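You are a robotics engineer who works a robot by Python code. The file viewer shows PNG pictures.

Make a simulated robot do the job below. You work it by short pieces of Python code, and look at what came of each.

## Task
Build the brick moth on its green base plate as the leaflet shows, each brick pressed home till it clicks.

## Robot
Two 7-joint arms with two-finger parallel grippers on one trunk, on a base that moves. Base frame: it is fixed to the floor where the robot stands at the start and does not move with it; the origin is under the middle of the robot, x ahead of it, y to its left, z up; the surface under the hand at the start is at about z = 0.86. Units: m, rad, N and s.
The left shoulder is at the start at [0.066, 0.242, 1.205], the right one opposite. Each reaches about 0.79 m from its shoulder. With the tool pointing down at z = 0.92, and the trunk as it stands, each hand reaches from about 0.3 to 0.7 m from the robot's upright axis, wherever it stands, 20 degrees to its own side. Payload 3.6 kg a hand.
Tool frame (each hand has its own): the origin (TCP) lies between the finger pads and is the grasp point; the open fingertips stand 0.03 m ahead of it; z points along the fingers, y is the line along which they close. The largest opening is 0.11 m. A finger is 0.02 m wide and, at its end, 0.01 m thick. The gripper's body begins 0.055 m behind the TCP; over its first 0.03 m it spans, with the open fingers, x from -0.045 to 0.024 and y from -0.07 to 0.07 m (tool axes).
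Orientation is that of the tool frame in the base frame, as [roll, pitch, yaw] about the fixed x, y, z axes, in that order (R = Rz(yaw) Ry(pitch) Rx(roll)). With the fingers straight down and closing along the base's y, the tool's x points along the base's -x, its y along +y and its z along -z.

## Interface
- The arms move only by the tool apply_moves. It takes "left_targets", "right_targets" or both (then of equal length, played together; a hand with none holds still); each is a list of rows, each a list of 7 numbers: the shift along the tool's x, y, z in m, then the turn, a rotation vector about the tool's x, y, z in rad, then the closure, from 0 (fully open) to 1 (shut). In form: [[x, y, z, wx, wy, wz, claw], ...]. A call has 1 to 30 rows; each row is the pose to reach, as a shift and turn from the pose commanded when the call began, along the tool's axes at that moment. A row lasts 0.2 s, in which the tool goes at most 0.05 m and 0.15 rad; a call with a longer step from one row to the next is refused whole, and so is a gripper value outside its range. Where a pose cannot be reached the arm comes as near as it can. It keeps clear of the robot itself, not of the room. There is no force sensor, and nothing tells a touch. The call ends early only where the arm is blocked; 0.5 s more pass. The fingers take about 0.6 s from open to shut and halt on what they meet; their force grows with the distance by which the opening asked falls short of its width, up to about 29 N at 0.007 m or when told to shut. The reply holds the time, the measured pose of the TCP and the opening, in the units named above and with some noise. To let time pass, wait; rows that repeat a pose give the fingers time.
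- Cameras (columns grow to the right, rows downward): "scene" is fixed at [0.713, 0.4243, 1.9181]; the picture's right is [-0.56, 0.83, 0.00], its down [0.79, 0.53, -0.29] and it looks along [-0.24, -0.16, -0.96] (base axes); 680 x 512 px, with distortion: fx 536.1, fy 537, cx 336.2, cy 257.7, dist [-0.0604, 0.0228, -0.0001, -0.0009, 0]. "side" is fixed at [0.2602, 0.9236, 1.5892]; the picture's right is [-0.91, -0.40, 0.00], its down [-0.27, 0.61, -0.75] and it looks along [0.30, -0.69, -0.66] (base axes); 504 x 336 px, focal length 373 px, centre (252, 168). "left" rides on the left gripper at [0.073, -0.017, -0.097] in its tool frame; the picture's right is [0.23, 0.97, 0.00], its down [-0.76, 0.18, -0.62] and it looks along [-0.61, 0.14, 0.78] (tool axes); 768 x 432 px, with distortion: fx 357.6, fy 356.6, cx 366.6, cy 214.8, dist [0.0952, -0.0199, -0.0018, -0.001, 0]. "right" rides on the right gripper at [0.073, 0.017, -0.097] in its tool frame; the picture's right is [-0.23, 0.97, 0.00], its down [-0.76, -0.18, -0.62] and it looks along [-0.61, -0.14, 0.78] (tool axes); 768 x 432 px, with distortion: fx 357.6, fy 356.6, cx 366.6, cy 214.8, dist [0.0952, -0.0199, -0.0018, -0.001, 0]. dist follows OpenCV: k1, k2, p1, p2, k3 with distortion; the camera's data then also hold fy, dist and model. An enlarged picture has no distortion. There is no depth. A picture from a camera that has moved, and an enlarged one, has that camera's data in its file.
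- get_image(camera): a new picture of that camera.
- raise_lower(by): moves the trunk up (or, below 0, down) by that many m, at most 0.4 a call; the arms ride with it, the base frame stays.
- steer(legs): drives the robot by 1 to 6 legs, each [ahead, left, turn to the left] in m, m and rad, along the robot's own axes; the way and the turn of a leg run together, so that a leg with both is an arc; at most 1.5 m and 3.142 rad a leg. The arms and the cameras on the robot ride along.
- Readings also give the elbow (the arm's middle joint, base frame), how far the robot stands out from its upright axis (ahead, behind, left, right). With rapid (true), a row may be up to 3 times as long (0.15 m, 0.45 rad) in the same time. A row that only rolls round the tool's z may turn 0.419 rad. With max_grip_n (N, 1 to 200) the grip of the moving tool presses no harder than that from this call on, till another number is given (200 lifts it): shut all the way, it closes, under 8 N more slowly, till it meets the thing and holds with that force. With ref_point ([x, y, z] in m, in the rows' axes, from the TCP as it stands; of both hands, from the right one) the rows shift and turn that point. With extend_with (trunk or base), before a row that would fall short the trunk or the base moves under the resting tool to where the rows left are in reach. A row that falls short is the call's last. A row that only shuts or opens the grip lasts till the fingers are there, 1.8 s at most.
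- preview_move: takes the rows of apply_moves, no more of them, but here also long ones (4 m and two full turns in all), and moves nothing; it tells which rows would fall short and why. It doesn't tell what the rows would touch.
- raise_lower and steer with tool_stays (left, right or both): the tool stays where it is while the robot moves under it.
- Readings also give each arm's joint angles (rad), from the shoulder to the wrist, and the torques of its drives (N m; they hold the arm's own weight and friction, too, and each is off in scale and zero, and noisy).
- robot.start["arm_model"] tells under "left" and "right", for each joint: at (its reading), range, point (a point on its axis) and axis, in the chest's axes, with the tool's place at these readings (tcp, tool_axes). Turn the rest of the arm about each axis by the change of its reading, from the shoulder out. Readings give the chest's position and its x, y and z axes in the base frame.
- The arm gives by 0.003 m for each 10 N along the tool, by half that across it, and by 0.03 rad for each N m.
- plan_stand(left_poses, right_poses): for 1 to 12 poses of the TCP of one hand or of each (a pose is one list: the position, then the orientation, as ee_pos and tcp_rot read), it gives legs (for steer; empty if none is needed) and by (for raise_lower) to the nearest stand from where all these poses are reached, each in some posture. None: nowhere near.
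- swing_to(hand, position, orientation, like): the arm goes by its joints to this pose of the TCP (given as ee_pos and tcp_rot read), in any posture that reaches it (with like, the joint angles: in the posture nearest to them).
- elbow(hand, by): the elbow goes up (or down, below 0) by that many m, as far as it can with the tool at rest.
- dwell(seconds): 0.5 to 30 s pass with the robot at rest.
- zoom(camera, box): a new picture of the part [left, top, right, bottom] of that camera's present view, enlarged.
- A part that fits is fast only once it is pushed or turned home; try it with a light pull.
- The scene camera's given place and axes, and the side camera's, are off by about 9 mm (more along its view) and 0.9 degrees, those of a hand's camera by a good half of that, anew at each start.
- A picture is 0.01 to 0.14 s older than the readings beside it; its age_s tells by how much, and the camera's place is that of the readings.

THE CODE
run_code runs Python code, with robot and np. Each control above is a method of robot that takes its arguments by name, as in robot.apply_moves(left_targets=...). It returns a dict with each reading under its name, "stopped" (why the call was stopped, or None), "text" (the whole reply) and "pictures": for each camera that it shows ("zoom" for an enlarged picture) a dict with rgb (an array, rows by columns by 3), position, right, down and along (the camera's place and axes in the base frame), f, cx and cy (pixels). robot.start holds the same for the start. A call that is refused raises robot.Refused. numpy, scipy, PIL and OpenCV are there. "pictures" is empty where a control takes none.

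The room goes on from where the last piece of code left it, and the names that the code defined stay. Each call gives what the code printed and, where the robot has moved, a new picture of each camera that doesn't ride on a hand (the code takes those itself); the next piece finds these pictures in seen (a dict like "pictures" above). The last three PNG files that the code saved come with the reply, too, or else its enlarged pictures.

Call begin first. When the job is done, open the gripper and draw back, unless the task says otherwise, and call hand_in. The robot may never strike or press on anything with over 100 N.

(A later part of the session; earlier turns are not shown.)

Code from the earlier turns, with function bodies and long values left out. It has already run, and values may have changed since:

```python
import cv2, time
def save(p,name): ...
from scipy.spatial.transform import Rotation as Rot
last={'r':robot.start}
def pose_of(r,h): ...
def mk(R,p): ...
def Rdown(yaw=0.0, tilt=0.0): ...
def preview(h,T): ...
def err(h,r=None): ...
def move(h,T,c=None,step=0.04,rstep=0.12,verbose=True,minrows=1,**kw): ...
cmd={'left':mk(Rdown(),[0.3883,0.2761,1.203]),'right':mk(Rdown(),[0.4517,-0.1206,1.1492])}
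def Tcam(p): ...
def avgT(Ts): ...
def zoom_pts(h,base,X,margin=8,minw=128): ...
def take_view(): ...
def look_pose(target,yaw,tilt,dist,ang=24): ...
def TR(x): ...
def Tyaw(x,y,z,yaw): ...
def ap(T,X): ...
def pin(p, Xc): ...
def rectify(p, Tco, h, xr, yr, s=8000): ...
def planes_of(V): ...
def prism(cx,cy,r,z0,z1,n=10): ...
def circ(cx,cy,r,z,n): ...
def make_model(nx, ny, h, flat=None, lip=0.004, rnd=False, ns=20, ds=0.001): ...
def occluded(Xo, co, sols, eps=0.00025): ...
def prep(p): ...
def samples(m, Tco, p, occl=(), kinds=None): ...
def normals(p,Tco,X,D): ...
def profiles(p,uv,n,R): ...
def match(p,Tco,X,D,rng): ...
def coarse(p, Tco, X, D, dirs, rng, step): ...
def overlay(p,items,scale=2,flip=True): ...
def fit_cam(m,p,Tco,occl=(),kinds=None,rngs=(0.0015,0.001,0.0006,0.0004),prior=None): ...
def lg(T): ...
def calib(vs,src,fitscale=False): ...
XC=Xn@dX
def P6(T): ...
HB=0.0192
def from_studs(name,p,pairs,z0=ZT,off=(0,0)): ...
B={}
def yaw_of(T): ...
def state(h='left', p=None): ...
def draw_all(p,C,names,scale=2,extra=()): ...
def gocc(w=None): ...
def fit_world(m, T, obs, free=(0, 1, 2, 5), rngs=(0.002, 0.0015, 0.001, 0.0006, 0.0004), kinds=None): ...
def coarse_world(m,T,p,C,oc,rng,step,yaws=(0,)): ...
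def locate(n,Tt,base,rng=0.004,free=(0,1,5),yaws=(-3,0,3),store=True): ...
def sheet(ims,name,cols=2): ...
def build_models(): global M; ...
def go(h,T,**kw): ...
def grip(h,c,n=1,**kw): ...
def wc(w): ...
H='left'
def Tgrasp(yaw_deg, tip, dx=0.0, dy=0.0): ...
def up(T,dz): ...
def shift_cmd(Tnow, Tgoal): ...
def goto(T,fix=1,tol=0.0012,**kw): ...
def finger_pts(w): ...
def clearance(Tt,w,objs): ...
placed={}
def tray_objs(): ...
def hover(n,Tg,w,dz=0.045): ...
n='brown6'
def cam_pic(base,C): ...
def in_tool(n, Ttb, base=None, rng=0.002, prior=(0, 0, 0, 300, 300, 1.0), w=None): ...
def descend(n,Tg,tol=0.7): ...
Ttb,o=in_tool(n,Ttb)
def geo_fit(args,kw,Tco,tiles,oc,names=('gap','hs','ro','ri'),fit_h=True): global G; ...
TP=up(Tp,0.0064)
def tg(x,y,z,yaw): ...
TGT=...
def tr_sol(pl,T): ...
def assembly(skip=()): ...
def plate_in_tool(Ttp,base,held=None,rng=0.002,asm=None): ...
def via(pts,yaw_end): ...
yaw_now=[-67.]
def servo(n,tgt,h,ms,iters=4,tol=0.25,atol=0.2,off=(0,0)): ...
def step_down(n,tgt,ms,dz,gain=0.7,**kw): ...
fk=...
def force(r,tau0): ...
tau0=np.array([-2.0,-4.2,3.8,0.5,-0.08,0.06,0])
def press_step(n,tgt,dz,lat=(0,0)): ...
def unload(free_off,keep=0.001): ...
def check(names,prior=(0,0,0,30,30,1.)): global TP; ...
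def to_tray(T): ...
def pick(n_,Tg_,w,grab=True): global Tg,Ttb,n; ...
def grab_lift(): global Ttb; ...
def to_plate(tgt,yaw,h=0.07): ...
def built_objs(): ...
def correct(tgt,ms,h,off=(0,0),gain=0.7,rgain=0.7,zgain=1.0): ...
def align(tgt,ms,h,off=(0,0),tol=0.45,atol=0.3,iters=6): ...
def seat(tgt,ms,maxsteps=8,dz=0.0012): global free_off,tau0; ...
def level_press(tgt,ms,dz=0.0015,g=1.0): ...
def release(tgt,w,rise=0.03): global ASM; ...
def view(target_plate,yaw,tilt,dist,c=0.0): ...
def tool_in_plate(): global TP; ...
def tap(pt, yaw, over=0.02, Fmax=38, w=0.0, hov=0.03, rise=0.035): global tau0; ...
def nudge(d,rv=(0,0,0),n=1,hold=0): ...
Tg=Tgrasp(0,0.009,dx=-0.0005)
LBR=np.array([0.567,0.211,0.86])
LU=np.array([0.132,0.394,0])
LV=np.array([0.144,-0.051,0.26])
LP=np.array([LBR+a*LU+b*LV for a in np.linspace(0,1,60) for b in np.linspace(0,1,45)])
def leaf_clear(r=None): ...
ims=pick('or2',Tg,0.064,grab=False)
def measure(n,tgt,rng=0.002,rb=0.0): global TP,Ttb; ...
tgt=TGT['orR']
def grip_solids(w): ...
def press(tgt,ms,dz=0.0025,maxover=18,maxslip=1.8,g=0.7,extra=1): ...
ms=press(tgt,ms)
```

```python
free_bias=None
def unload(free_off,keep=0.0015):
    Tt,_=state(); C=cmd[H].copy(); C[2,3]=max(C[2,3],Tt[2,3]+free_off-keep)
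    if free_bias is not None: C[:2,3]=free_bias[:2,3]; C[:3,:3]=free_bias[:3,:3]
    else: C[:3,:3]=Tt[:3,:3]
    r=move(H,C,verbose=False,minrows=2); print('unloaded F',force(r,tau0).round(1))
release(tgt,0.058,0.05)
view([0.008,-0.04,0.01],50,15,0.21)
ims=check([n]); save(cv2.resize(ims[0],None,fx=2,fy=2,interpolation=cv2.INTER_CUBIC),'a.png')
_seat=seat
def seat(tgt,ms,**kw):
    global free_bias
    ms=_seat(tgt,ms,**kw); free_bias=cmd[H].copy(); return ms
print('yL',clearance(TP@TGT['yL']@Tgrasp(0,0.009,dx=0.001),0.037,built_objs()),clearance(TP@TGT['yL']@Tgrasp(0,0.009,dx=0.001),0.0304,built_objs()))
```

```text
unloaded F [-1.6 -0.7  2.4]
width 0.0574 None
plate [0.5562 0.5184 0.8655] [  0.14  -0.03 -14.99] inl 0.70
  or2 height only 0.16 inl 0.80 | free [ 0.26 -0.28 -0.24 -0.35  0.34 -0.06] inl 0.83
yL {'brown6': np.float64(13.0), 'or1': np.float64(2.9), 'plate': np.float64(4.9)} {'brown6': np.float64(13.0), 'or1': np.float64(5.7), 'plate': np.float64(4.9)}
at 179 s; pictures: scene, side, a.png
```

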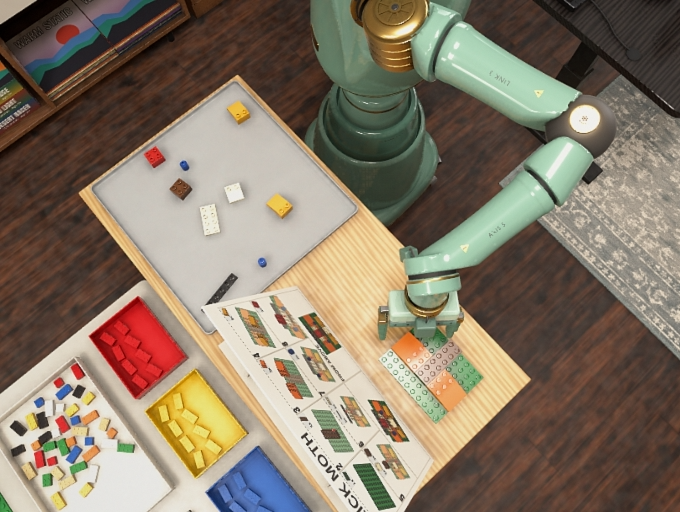

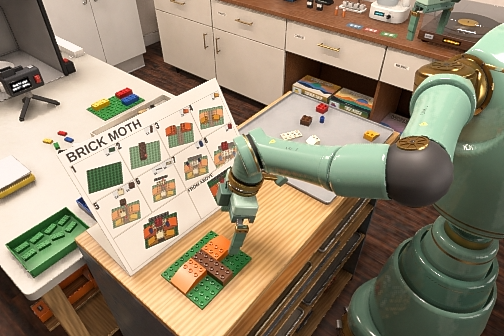

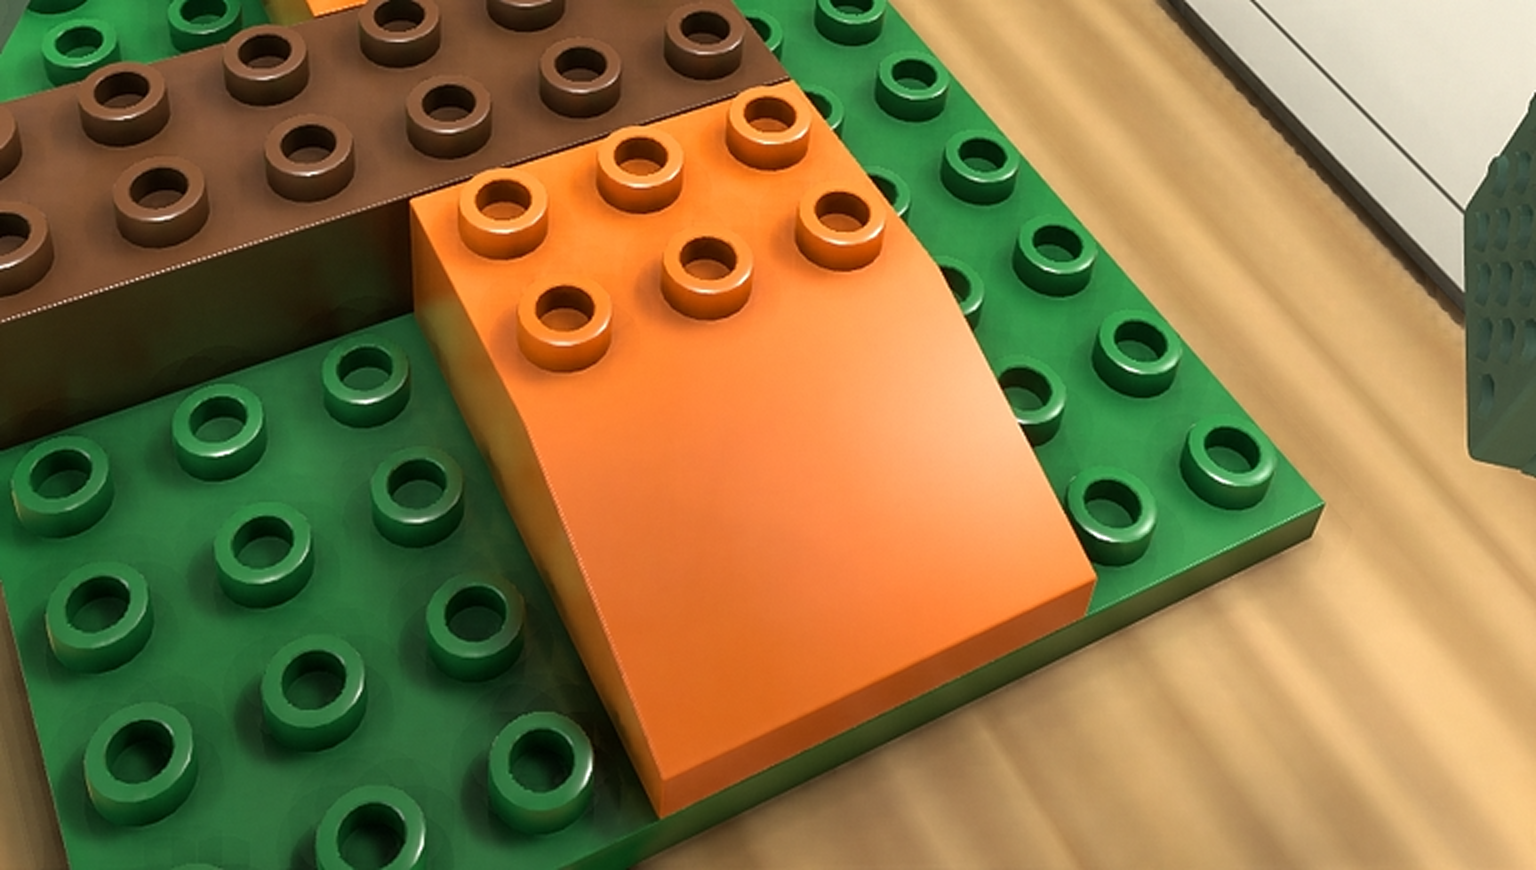

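```python
def to_tray(T):
    y=np.degrees(np.arctan2(-T[1,0],-T[0,0]))
    p0=cmd[H][:3,3]
    pts=[[0.47,0.44,1.02],[0.46,0.22,1.02]]
    if T[0,3]>0.5: pts.append([0.50,min(0.05,T[1,3]+0.1),1.02])
    elif T[0,3]<0.4: pts.append([0.44,0.0,1.02])
    pts.append([T[0,3],T[1,3],1.0]); via(pts,y)
def to_plate(tgt,yaw,h=0.07):
    goal=TP@up(tgt,h)@np.linalg.inv(Ttb); p0=cmd[H][:3,3]
    y=np.degrees(np.arctan2(-goal[1,0],-goal[0,0])); y+=360*np.round((yaw-y)/360); assert abs(y-yaw)<8,(y,yaw)
    pts=[[np.clip(p0[0],0.44,0.50),min(0.05,p0[1]+0.1) if p0[1]<0.05 else p0[1],1.02],[0.46,0.22,1.02],[0.47,0.42,1.02],goal[:3,3]]
    via(pts,y)
Tg=Tgrasp(180,0.0075,dx=0.001); to_tray(B['y2']@Tg)
sheet(pick('y2',Tg,0.052),'a.png')
```

```text
joints [1.321, 1.47, -1.272, 2.402, 2.096, -1.885, 0.499] elbow [0.4364, 0.3709, 1.1974] w 0.1099
clear {'y2': np.float64(10.2)}
at [0.4483 0.0862 0.9457] err [ 0.66 -0.02 -0.29 -0.16 -0.15  0.02]
y2 [0.4461 0.0855 0.8635] 79.87 inl 0.78 420 moved [ 0.   1.3  0.   0.   0.  -0.1]
at [0.4448 0.0879 0.903 ] err [-1.47  1.45 -1.96 -0.11 -0.04  0.04]
y2 [0.4456 0.0861 0.8635] 80.04 inl 0.83 420 moved [0.5 0.6 0.  0.  0.  0.2]
 tool vs wanted [ 0.65 -1.08 -2.04 -0.06 -0.1   0.13]
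at [0.4462 0.0866 0.9012] err [ 0.45 -0.53  0.19  0.34  0.2  -0.01]
y2 [0.4456 0.0854 0.8635] 79.93 inl 0.81 420 moved [-0.7 -0.2  0.   0.   0.  -0.1]
 tool vs wanted [ 0.28  0.38 -0.19  0.25  0.31 -0.09]
before [-0.24  0.26  0.45 -0.25  0.36 -0.09] 0.8
width 0.0306 None
lifted [-1.1  -0.09 -0.46 -0.31  0.65  0.  ] 0.79 0.0306
lifted [-1.08 -0.09 -0.36 -0.35  0.87 -0.09] 0.87 0.0306
at 191 s; pictures: scene, side, a.png
```

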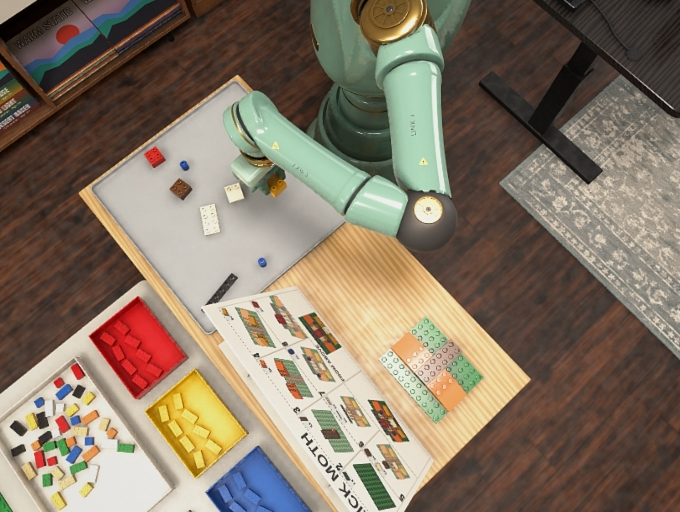

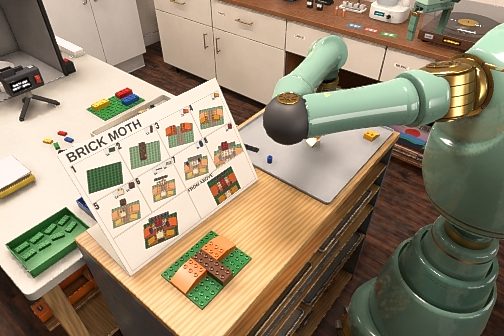

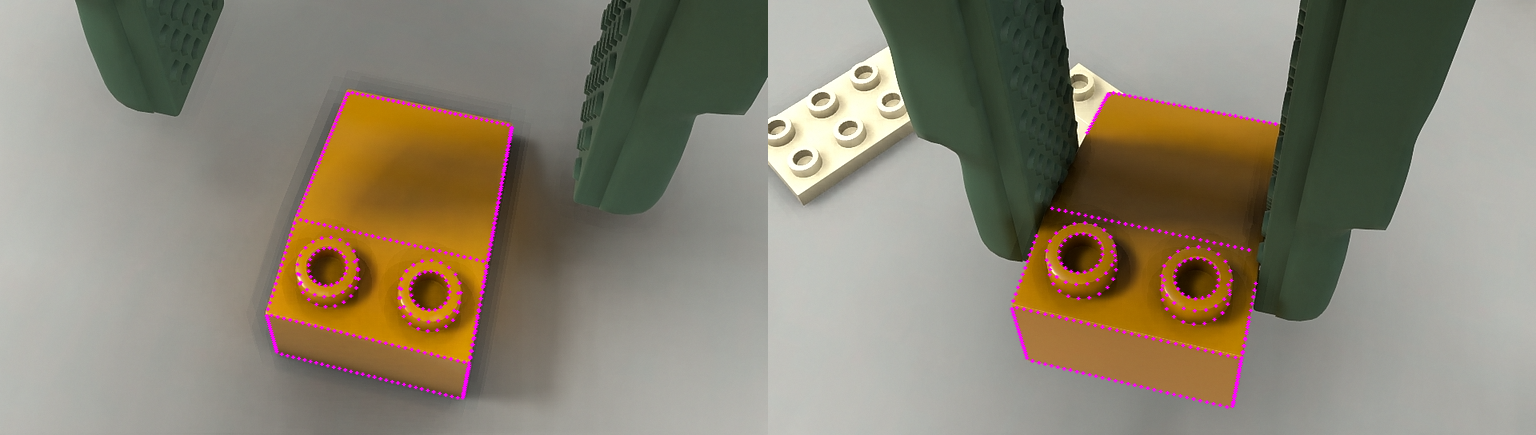

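```python
tgt=TGT['yR']
print('finger clearance at home',clearance(TP@tgt@np.linalg.inv(Ttb),0.037,built_objs()))
to_plate(tgt,-105); print(leaf_clear())
ms=measure(n,tgt,0.005)
ms=align(tgt,ms,0.028,off=(-0.002,0),tol=0.8,atol=0.4,iters=3)
sheet(ms['op']['ims']+[ms['ob']['im']],'a.png')
```

```text
finger clearance at home {'brown6': np.float64(12.0), 'or2': np.float64(2.9), 'plate': np.float64(3.5)}
joints [1.777, 2.325, -1.726, 1.707, 2.056, -1.787, -1.166] elbow [0.2117, 0.4932, 1.1952] w 0.0306
{'fore': 235, 'wrist': 192, 'cam': 229, 'body': 152}
vs target [-3.08  0.7  71.34 -0.37  0.82  0.22] | hand [-0.92  0.02 -0.09 -0.27  0.85 -0.01] inl 0.83 0.84 | plate [0.5579 0.5187] -14.98
vs target [-0.16  1.16 25.95  0.19  0.09 -0.02] | hand [-0.8   0.04  0.12 -0.29  0.8  -0.04] inl 0.88 0.84 | plate [0.5573 0.519 ] -14.93
vs target [-1.38  0.73 27.55  0.14  0.06 -0.03] | hand [-0.78  0.05  0.12 -0.28  0.78 -0.06] inl 0.90 0.84 | plate [0.5578 0.5191] -15.0
at 198 s; pictures: scene, side, a.png
```

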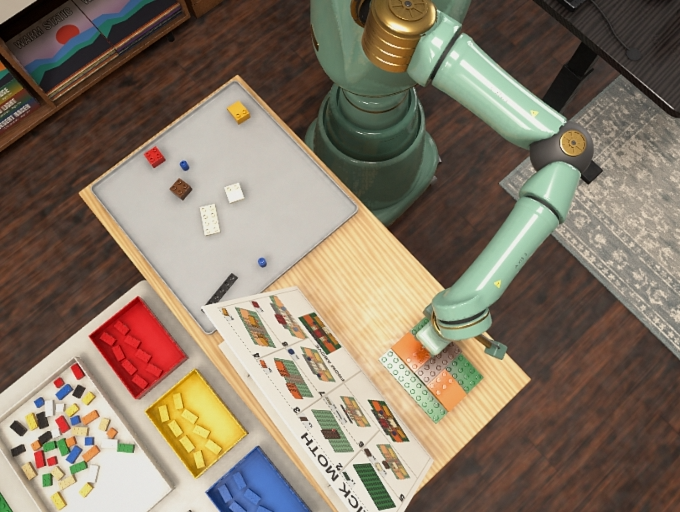

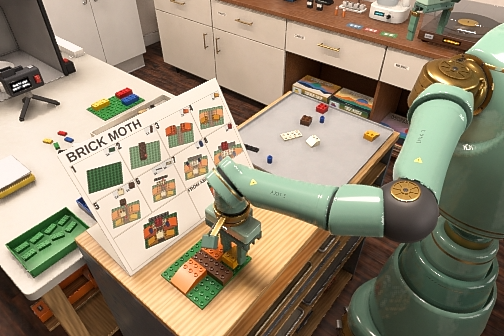

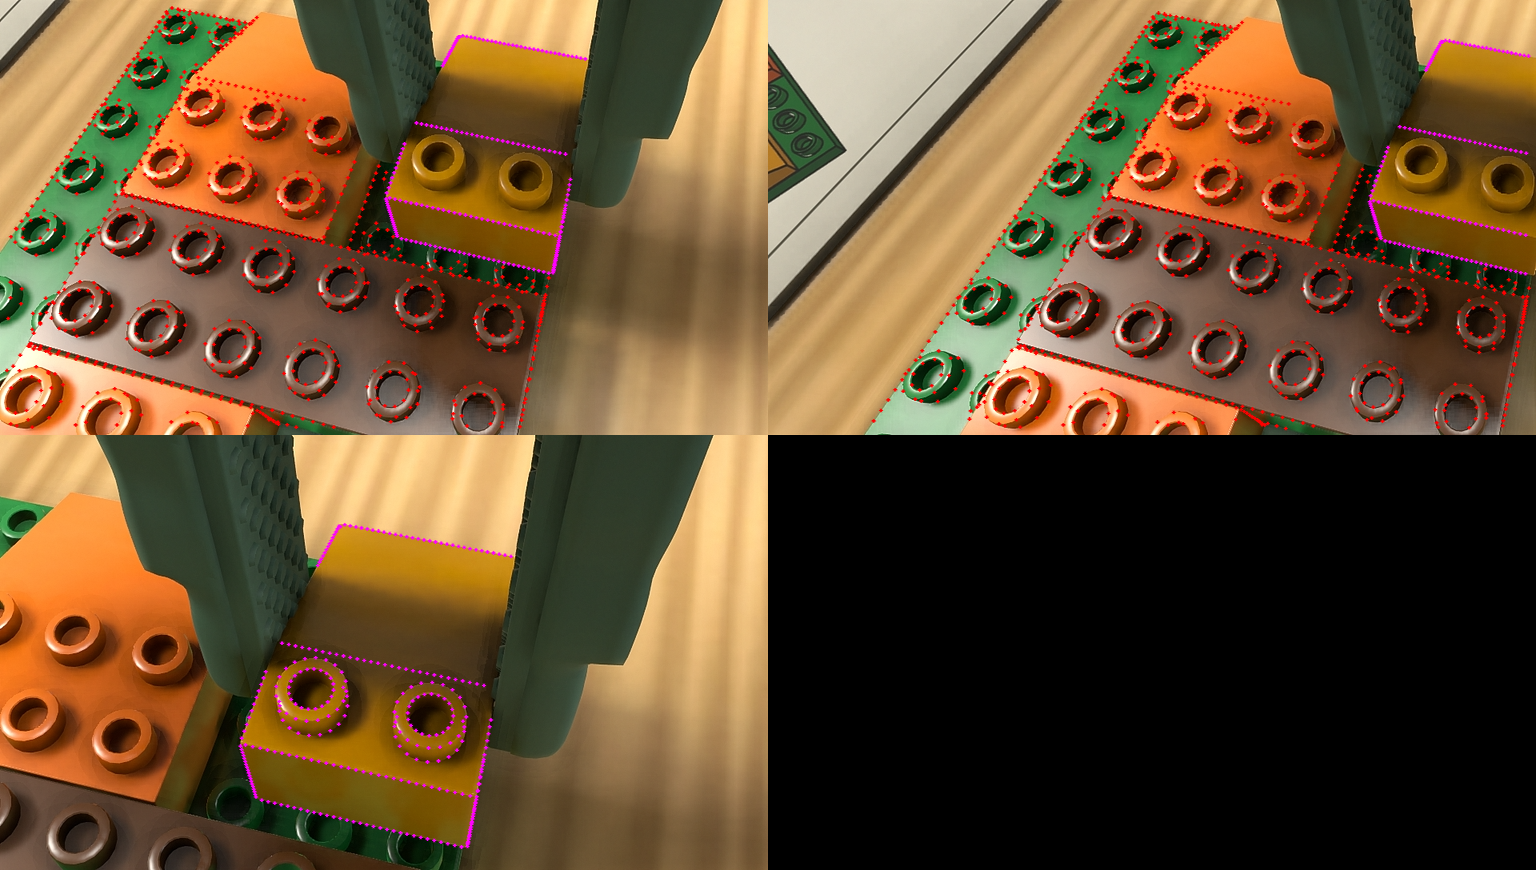

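```python
def seated(ms):
    e=lg(ms['E']); return e[2]<4.0 and np.abs(e[:2]).max()<0.5
ms=align(tgt,ms,0.011,off=(-0.0016,0),tol=0.8,atol=0.4,iters=2)
ms=align(tgt,ms,0.0068,off=(-0.0003,0))
ms=seat(tgt,ms)
if seated(ms): ms=press(tgt,ms)
save(ms['ob']['z']['rgb'][::-1,::-1],'a.png')
```

```text
vs target [-1.06  0.08 11.22  0.16  0.18  0.03] | hand [-0.76  0.04  0.28 -0.3   0.85  0.  ] inl 0.79 0.85 | plate [0.5573 0.5177] -15.08
vs target [-0.57 -1.46  6.9  -0.16 -0.15  0.06] | hand [-0.77  0.06  0.27 -0.3   0.87  0.01] inl 0.74 0.85 | plate [0.5576 0.5185] -14.98
vs target [-0.25  0.55  6.49 -0.17 -0.14  0.08] | hand [-0.88  0.03  0.13 -0.29  0.94  0.02] inl 0.78 0.85 | plate [0.5583 0.5179] -14.97
vs target [-0.45 -0.17  6.69  0.24  0.18  0.08] | hand [-0.76  0.07  0.33 -0.25  0.9   0.04] inl 0.76 0.84 | plate [0.5571 0.5186] -15.02
vs target [-0.57 -0.54  4.94  0.15  0.25  0.08] | hand [-0.85  0.01  0.16 -0.31  0.93  0.01] inl 0.76 0.85 | plate [0.557  0.5187] -14.92
    over -0.5 F [-1.9 -0.5  1.1]
vs target [-0.11 -0.41  4.23 -0.01  0.35 -0.05] | hand [-1.08 -0.12 -0.17 -0.47  1.05 -0.09] inl 0.77 0.85 | plate [0.5574 0.5185] -15.0
    over -0.1 F [-0.4 -0.7  1. ]
vs target [-0.1   0.07  3.99  0.04  0.19  0.  ] | hand [-0.85 -0.    0.19 -0.37  0.94  0.02] inl 0.79 0.84 | plate [0.5569 0.519 ] -14.91
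    over 0.9 F [ 1.9  1.3 -0.4]
vs target [-0.06  0.08  4.    0.06  0.21 -0.  ] | hand [-0.83  0.01  0.22 -0.33  0.92  0.02] inl 0.79 0.84 | plate [0.5568 0.5189] -14.91
    over 2.1 F [-0.8 -1.3  4.4]
at 202 s; pictures: scene, side, a.png
```

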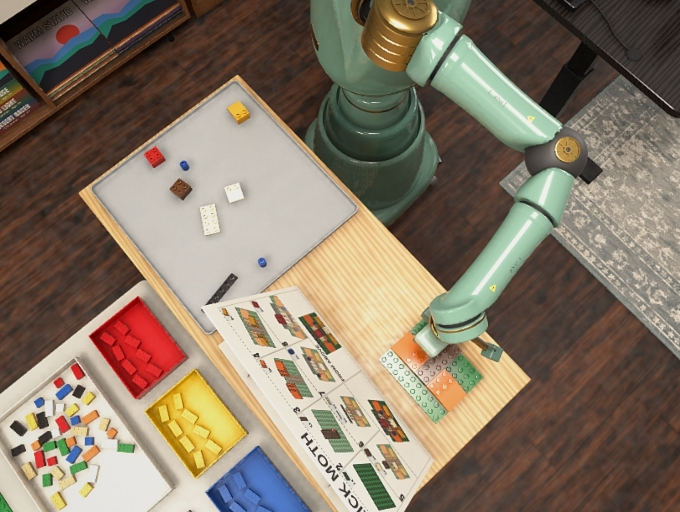

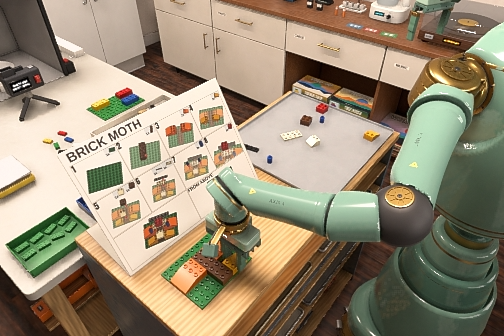

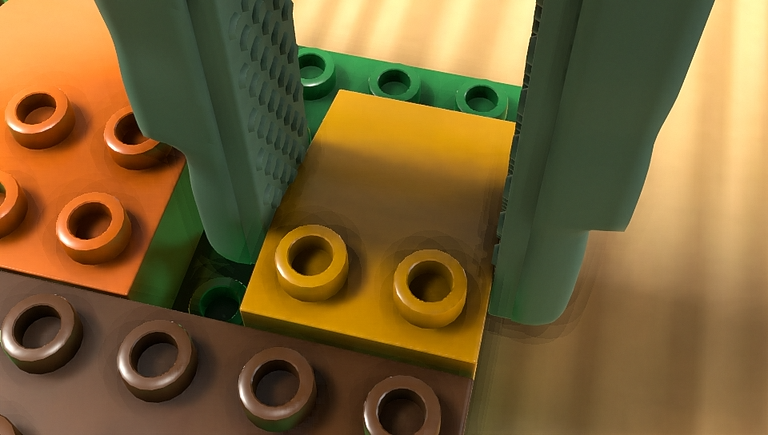

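```python
ms=press(tgt,ms,maxover=14)
save(ms['ob']['z']['rgb'][::-1,::-1],'a.png')
```

```text
vs target [-0.08  0.09  3.63 -0.04  0.22  0.01] | hand [-0.85  0.02  0.2  -0.31  0.93  0.02] inl 0.78 0.84 | plate [0.5574 0.5185] -14.95
    over 4.2 F [1.7 0.5 5.7]
vs target [-0.11  0.07  3.27 -0.06  0.13  0.01] | hand [-0.86  0.02  0.18 -0.29  0.94  0.03] inl 0.78 0.84 | plate [0.5573 0.5185] -15.01
    over 6.4 F [ 1.5 -0.1  9.6]
vs target [-0.13  0.04  0.78 -0.15  0.12  0.03] | hand [-0.9   0.03  0.17 -0.24  0.98  0.06] inl 0.75 0.84 | plate [0.557  0.5178] -15.01
    over 6.4 F [ 0.5  0.4 11.3]
vs target [-0.1   0.05  0.8   0.07  0.03  0.01] | hand [-0.9   0.01  0.2  -0.26  1.07  0.04] inl 0.76 0.84 | plate [0.5574 0.5179] -15.01
    over 8.9 F [ 3.   1.4 11.4]
vs target [ 0.05  0.09  0.84  0.02  0.24 -0.01] | hand [-0.83  0.05  0.52 -0.26  1.41  0.07] inl 0.76 0.84 | plate [0.5573 0.5179] -14.98
    over 11.4 F [ 2.4  1.6 16.3]
vs target [ 0.15  0.09  0.85 -0.05  0.37  0.02] | hand [-0.82  0.08  0.83 -0.19  1.88  0.1 ] inl 0.71 0.84 | plate [0.5575 0.5187] -14.9
    over 13.9 F [ 5.   2.5 16.4]
vs target [ 0.27  0.11  1.01 -0.13  0.23  0.04] | hand [-0.79  0.13  1.62 -0.08  2.48  0.15] inl 0.72 0.84 | plate [0.5569 0.5186] -14.92
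    over 16.6 F [ 3.4  2.4 21.9]
at 206 s; pictures: scene, side, a.png
```

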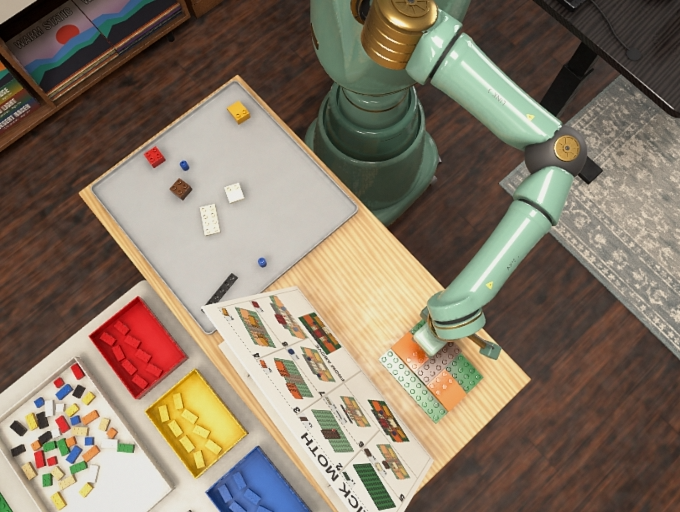

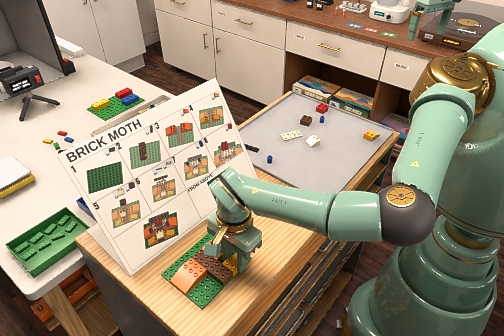

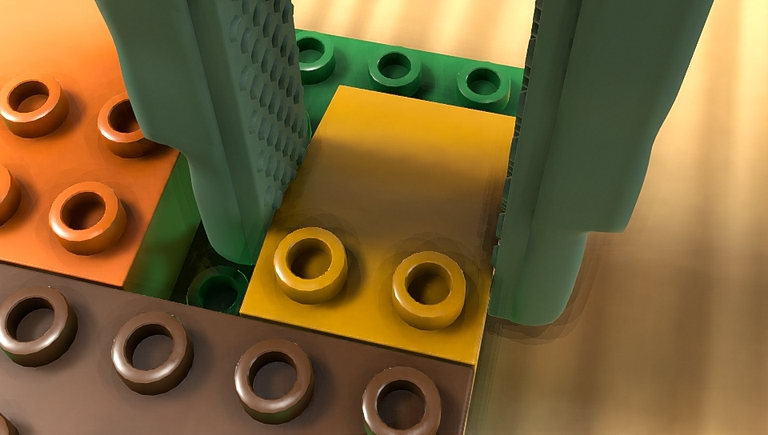

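```python
release(tgt,0.037,0.05)
view([-0.055,-0.035,0.01],0,32,0.19)
ims=check([n]); save(cv2.resize(ims[0],None,fx=2,fy=2,interpolation=cv2.INTER_CUBIC),'a.png')
```

```text
unloaded F [0.4 0.5 2.7]
width 0.0366 None
plate [0.5568 0.5173 0.8666] [  0.01  -0.07 -15.09] inl 0.79
  y2 height only 0.14 inl 0.72 | free [-0.1  -0.58 -0.09 -0.35  0.78 -0.14] inl 0.89
at 212 s; pictures: scene, side, a.png
```

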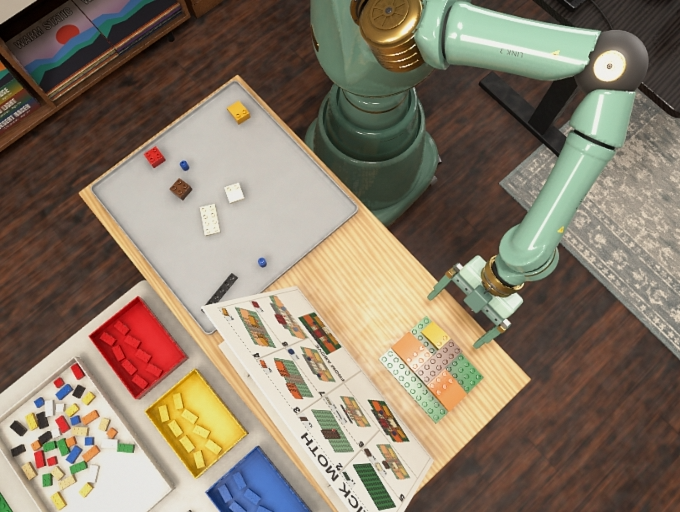

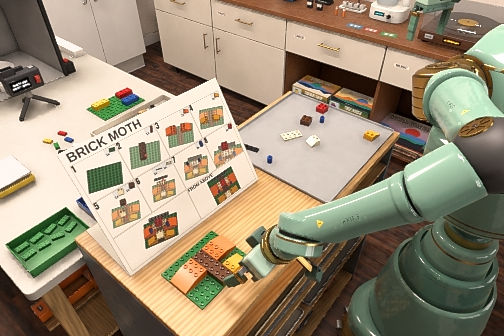

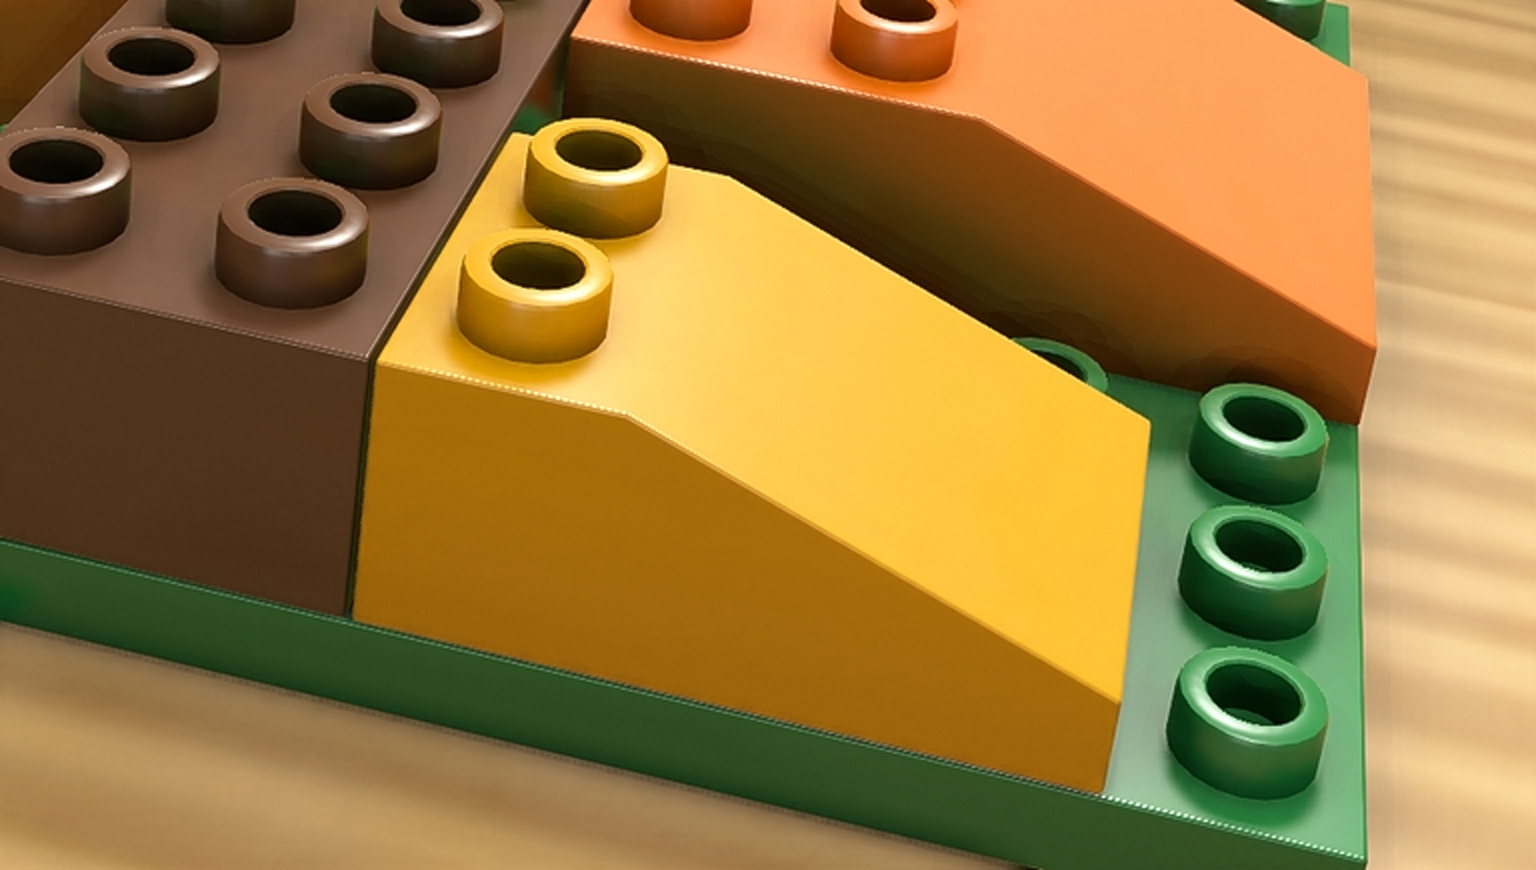

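```python
def closeup(pt,w=100):
    Tt,base=state(); Ttp=np.linalg.inv(Tt)@TP
    return zoom_pts(H,cam_pic(base,XC),ap(Ttp,[pt]),minw=w)['rgb'][::-1,::-1]
c1=closeup([-0.064,-0.045,0.002],100)
go(H,up(cmd[H],0.03),verbose=False)
tap([-0.048,-0.040-0.006,0.0160],0,over=0.011,Fmax=24)
view([-0.055,-0.035,0.01],0,32,0.19)
ims=check([n]); c2=closeup([-0.064,-0.045,0.002],100)
save(cv2.resize(np.vstack([c1,c2]),None,fx=1.8,fy=1.8,interpolation=cv2.INTER_CUBIC),'a.png')
```

```text
width 0.0 None
tip [-48.7 -45.3  17.8] inl 0.85
  over 5.0 tip [-48.57 -45.14  17.48] F [-1.7 -0.3 19.4]
  over 9.0 tip [-48.58 -45.14  17.35] F [-4.3  0.4 29.4]
plate [0.5567 0.5182 0.8667] [ -0.01  -0.09 -15.15] inl 0.78
  y2 height only 0.15 inl 0.73 | free [-0.09 -0.58 -0.08 -0.37  0.76 -0.13] inl 0.90
at 221 s; pictures: scene, side, a.png
```

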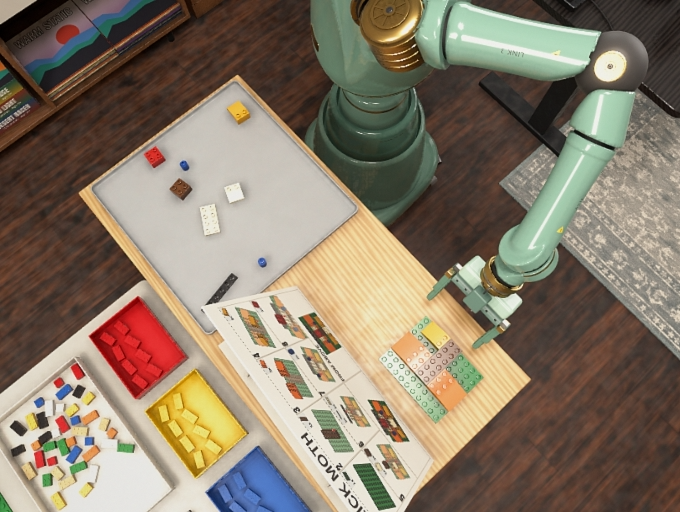

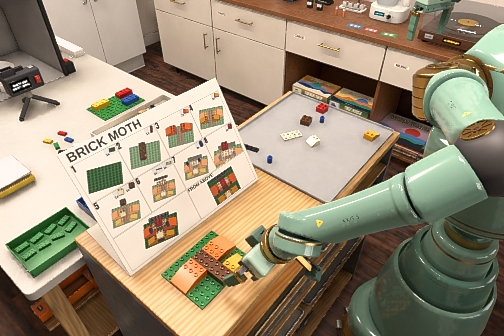

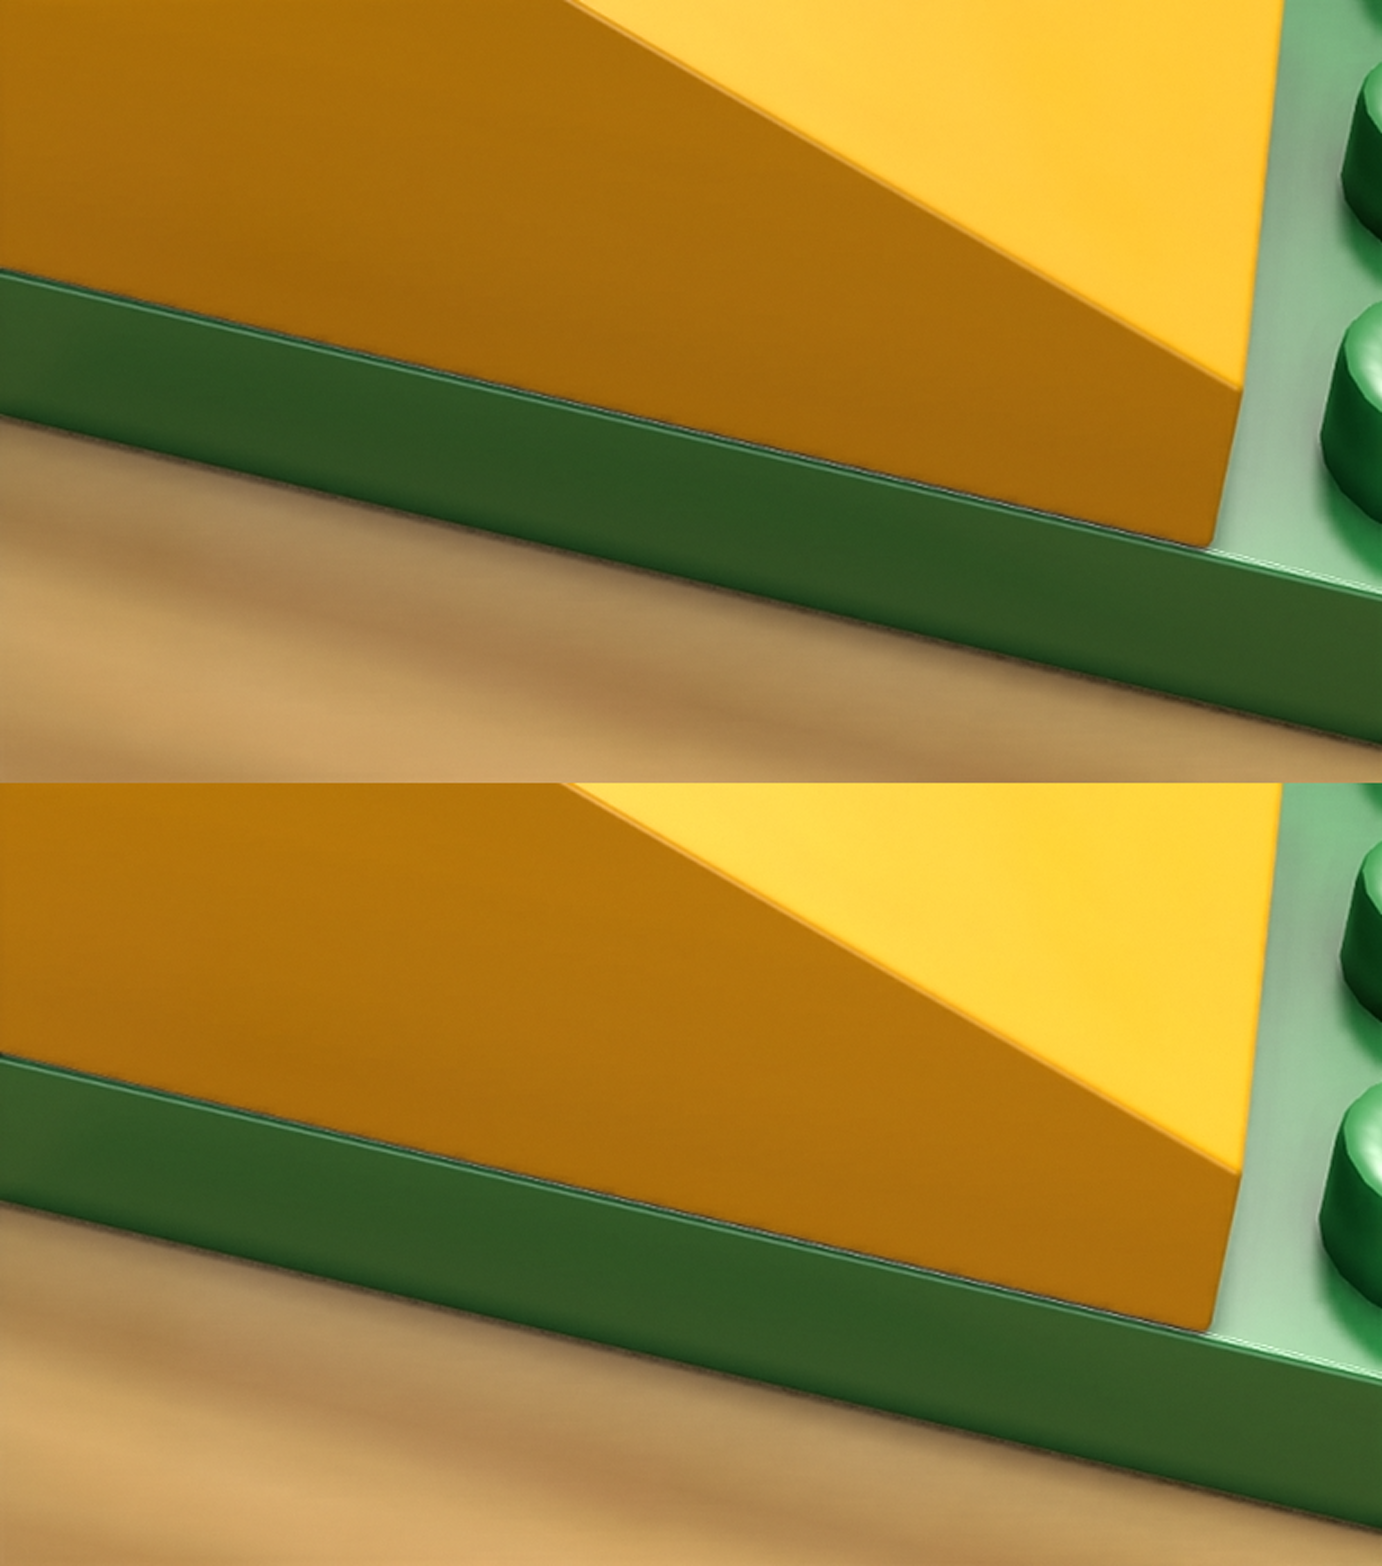

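```python
Tt,base=state(); Ttp,op=plate_in_tool(np.linalg.inv(Tt)@TP,base,None,0.001)
z=zoom_pts(H,cam_pic(base,XC),ap(Ttp@placed['y2'],M['y2']['box']),margin=8); oc=gocc()+[(np.linalg.inv(XC)@Ttp,assembly(skip=['y2'])['sol'])]
for L in(0.0064,0.0066,0.0068,0.007,0.0072):
    m=make_model(3,2,HB,flat=1,lip=L); T6,o=fit_world(m,Ttp@placed['y2'],[(z,XC,oc)],free=range(6),rngs=(0.0006,0.0004,0.0003))
    p_,Ci,X,kd,q,nn,w,ppm=o['ms'][0]; r_=((pin(p_,ap(Ci@T6,X))-q)*nn).sum(1)/ppm*1000
    print(L,lg(np.linalg.inv(Ttp@placed['y2'])@T6).round(2),round(o['inl'],2),np.mean(np.minimum(np.abs(r_),0.3)).round(4))
go(H,mk(Rdown(np.radians(-15)),[0.47,0.50,1.0]),verbose=False); yaw_now[0]=-15
Tg=Tgrasp(180,0.0075,dx=0.001); to_tray(B['y1']@Tg)
```

```text
0.0064 [-0.08 -0.58 -0.08 -0.38  0.76 -0.14] 0.89 0.0626
0.0066 [-0.04 -0.56 -0.12 -0.35  0.63 -0.14] 0.89 0.0599
0.0068 [-0.01 -0.48 -0.13 -0.31  0.46 -0.13] 0.89 0.0647
0.007 [ 0.02 -0.31 -0.1  -0.27  0.25 -0.12] 0.84 0.0674
0.0072 [ 0.05  0.08  0.02 -0.22 -0.09 -0.07] 0.9 0.0568
Traceback (most recent call last):
  File "code58", line 9, in <module>
    Tg=Tgrasp(180,0.0075,dx=0.001); to_tray(B['y1']@Tg)
                                    ~~~~~~~^^^^^^^^^^^^
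  File "code52", line 8, in to_tray
    pts.append([T[0,3],T[1,3],1.0]); via(pts,y)
                                     ~~~^^^^^^^
  File "code32", line 53, in via
    y=y0+(yaw_end-y0)*(i+1)/len(pts); r=go(H,mk(Rdown(np.radians(y)),pt),verbose=False); yaw_now[0]=y
                                        ~~^^^^^^^^^^^^^^^^^^^^^^^^^^^^^^^^^^^^^^^^^^^^^
  File "code26", line 18, in go
    if not t.startswith('every'): raise RuntimeError(t)
                                  ^^^^^^^^^^^^^^^^^^^^^
RuntimeError: left hand would fall short: row 4 (row 4: joint 1, 2 at its end (1 is at the shoulder); short by 0.02 m and 0.035 rad; another posture of the arm reaches the last pose; with extend_with the robot looks for a place from which the rows are in reach)
at 227 s; pictures: scene, side, 932_zoom.png, 933_zoom.png, 934_zoom.png
```

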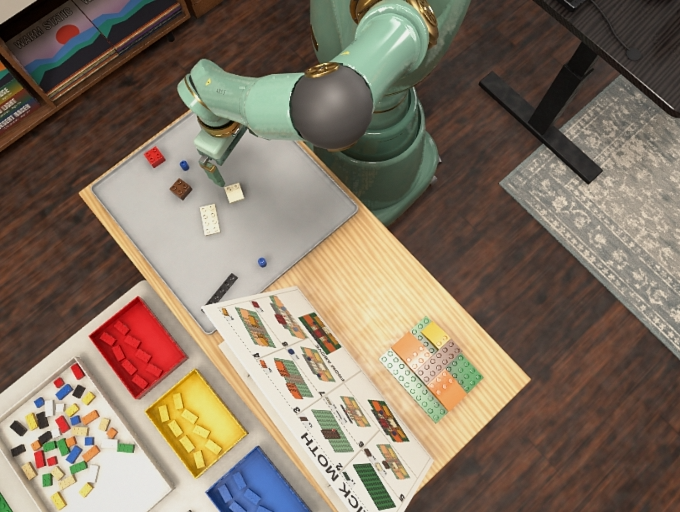

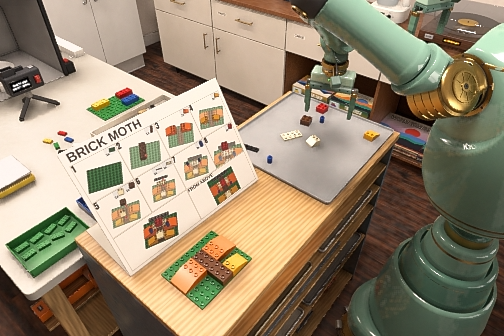

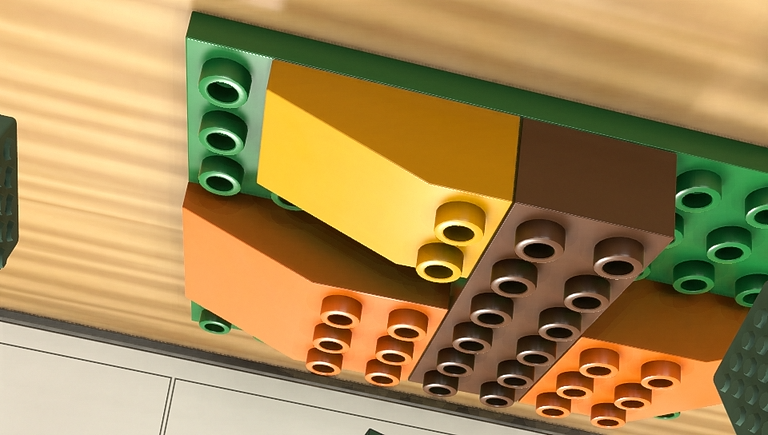

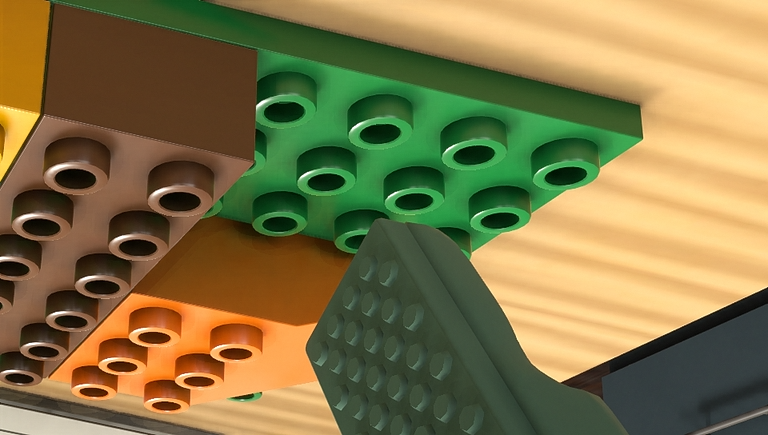

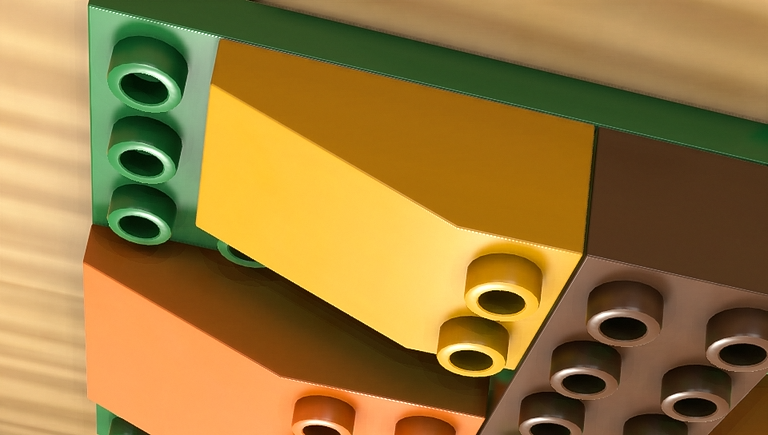

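```python
L=0.0071
for k,a in dict(y1=(3,2,HB,1),y2=(3,2,HB,1),or1=(4,3,HB,2),or2=(4,3,HB,2),white_s=(2,2,HB,1)).items(): M[k]=make_model(*a,lip=L)
ASM=assembly()
r=last['r']; print(r['left_joint angles'],r['left_elbow'],r['left_ee_pos'])
r=robot.elbow(hand='left',by=-0.15); last['r']=r; print(r['stopped'],r['left_joint angles'],r['left_elbow'],r['left_ee_pos'],err(H))
print(preview(H,up(B['y1']@Tg,0.1)))
```

```text
[-0.525, 2.368, 0.415, 2.265, 2.159, -1.07, 0.501] [0.4521, 0.2316, 1.3821] [0.4418, 0.0005, 1.0185]
None [-1.084, 2.018, 1.161, 2.271, 2.157, -1.696, 0.826] [0.488, 0.2838, 1.254] [0.4413, 0.0016, 1.0202] (array([1.3, 1.6, 0.2]), array([0.2809, 0.1071, 0.0433]))
left hand would fall short: row 4 (row 4: joint 1, 2 at its end (1 is at the shoulder); short by 0.019 m and 0.035 rad; another posture of the arm reaches the last pose; with extend_with the robot looks for a place from which the rows are in reach)
at 229 s; pictures: scene, side
```

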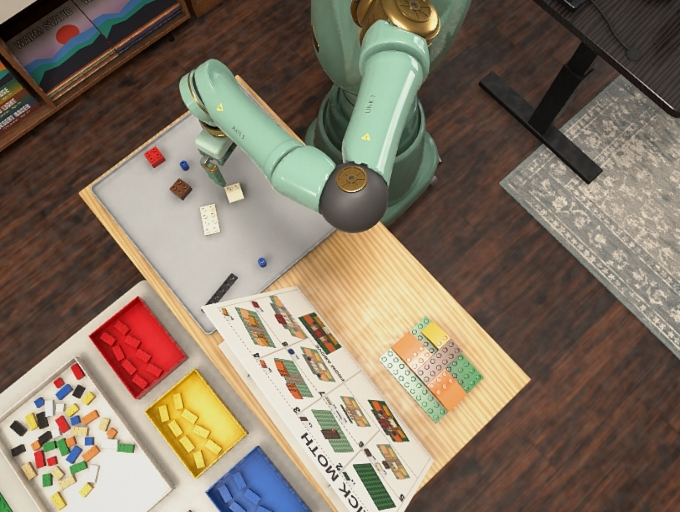

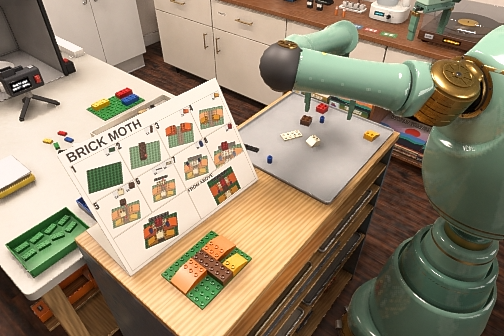

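```python
def reposture(like):
    T=cmd[H]; r=robot.swing_to(hand='left',position=list(map(float,T[:3,3])),orientation=list(map(float,Rot.from_matrix(T[:3,:3]).as_euler('xyz'))),like=like); last['r']=r
    print(r['stopped'],r['left_joint angles'],r['left_elbow'],r['left_ee_pos'],err(H))
    if r['stopped']: cmd[H]=pose_of(r,H)
go(H,mk(cmd[H][:3,:3],[0.45,0.03,1.13]))
reposture([1.9,1.2,-1.7,2.2,2.4,-2.0,0.9])
print(preview(H,up(B['y1']@Tg,0.1)))
```

```text
left pos [0.4499 0.0283 1.1304] err mm [-0.1 -1.7  0.4] deg [ 0.04  0.27 -0.13] w 0.1099 stopped: None
None [1.969, 1.229, -1.534, 2.238, 2.595, -2.176, 1.0] [0.4732, 0.3127, 1.2601] [0.4511, 0.0309, 1.1295] (array([ 1.1,  0.9, -0.5]), array([-0.0488, -0.1516,  0.1577]))
every row is in reach
at 234 s; pictures: scene, side
```

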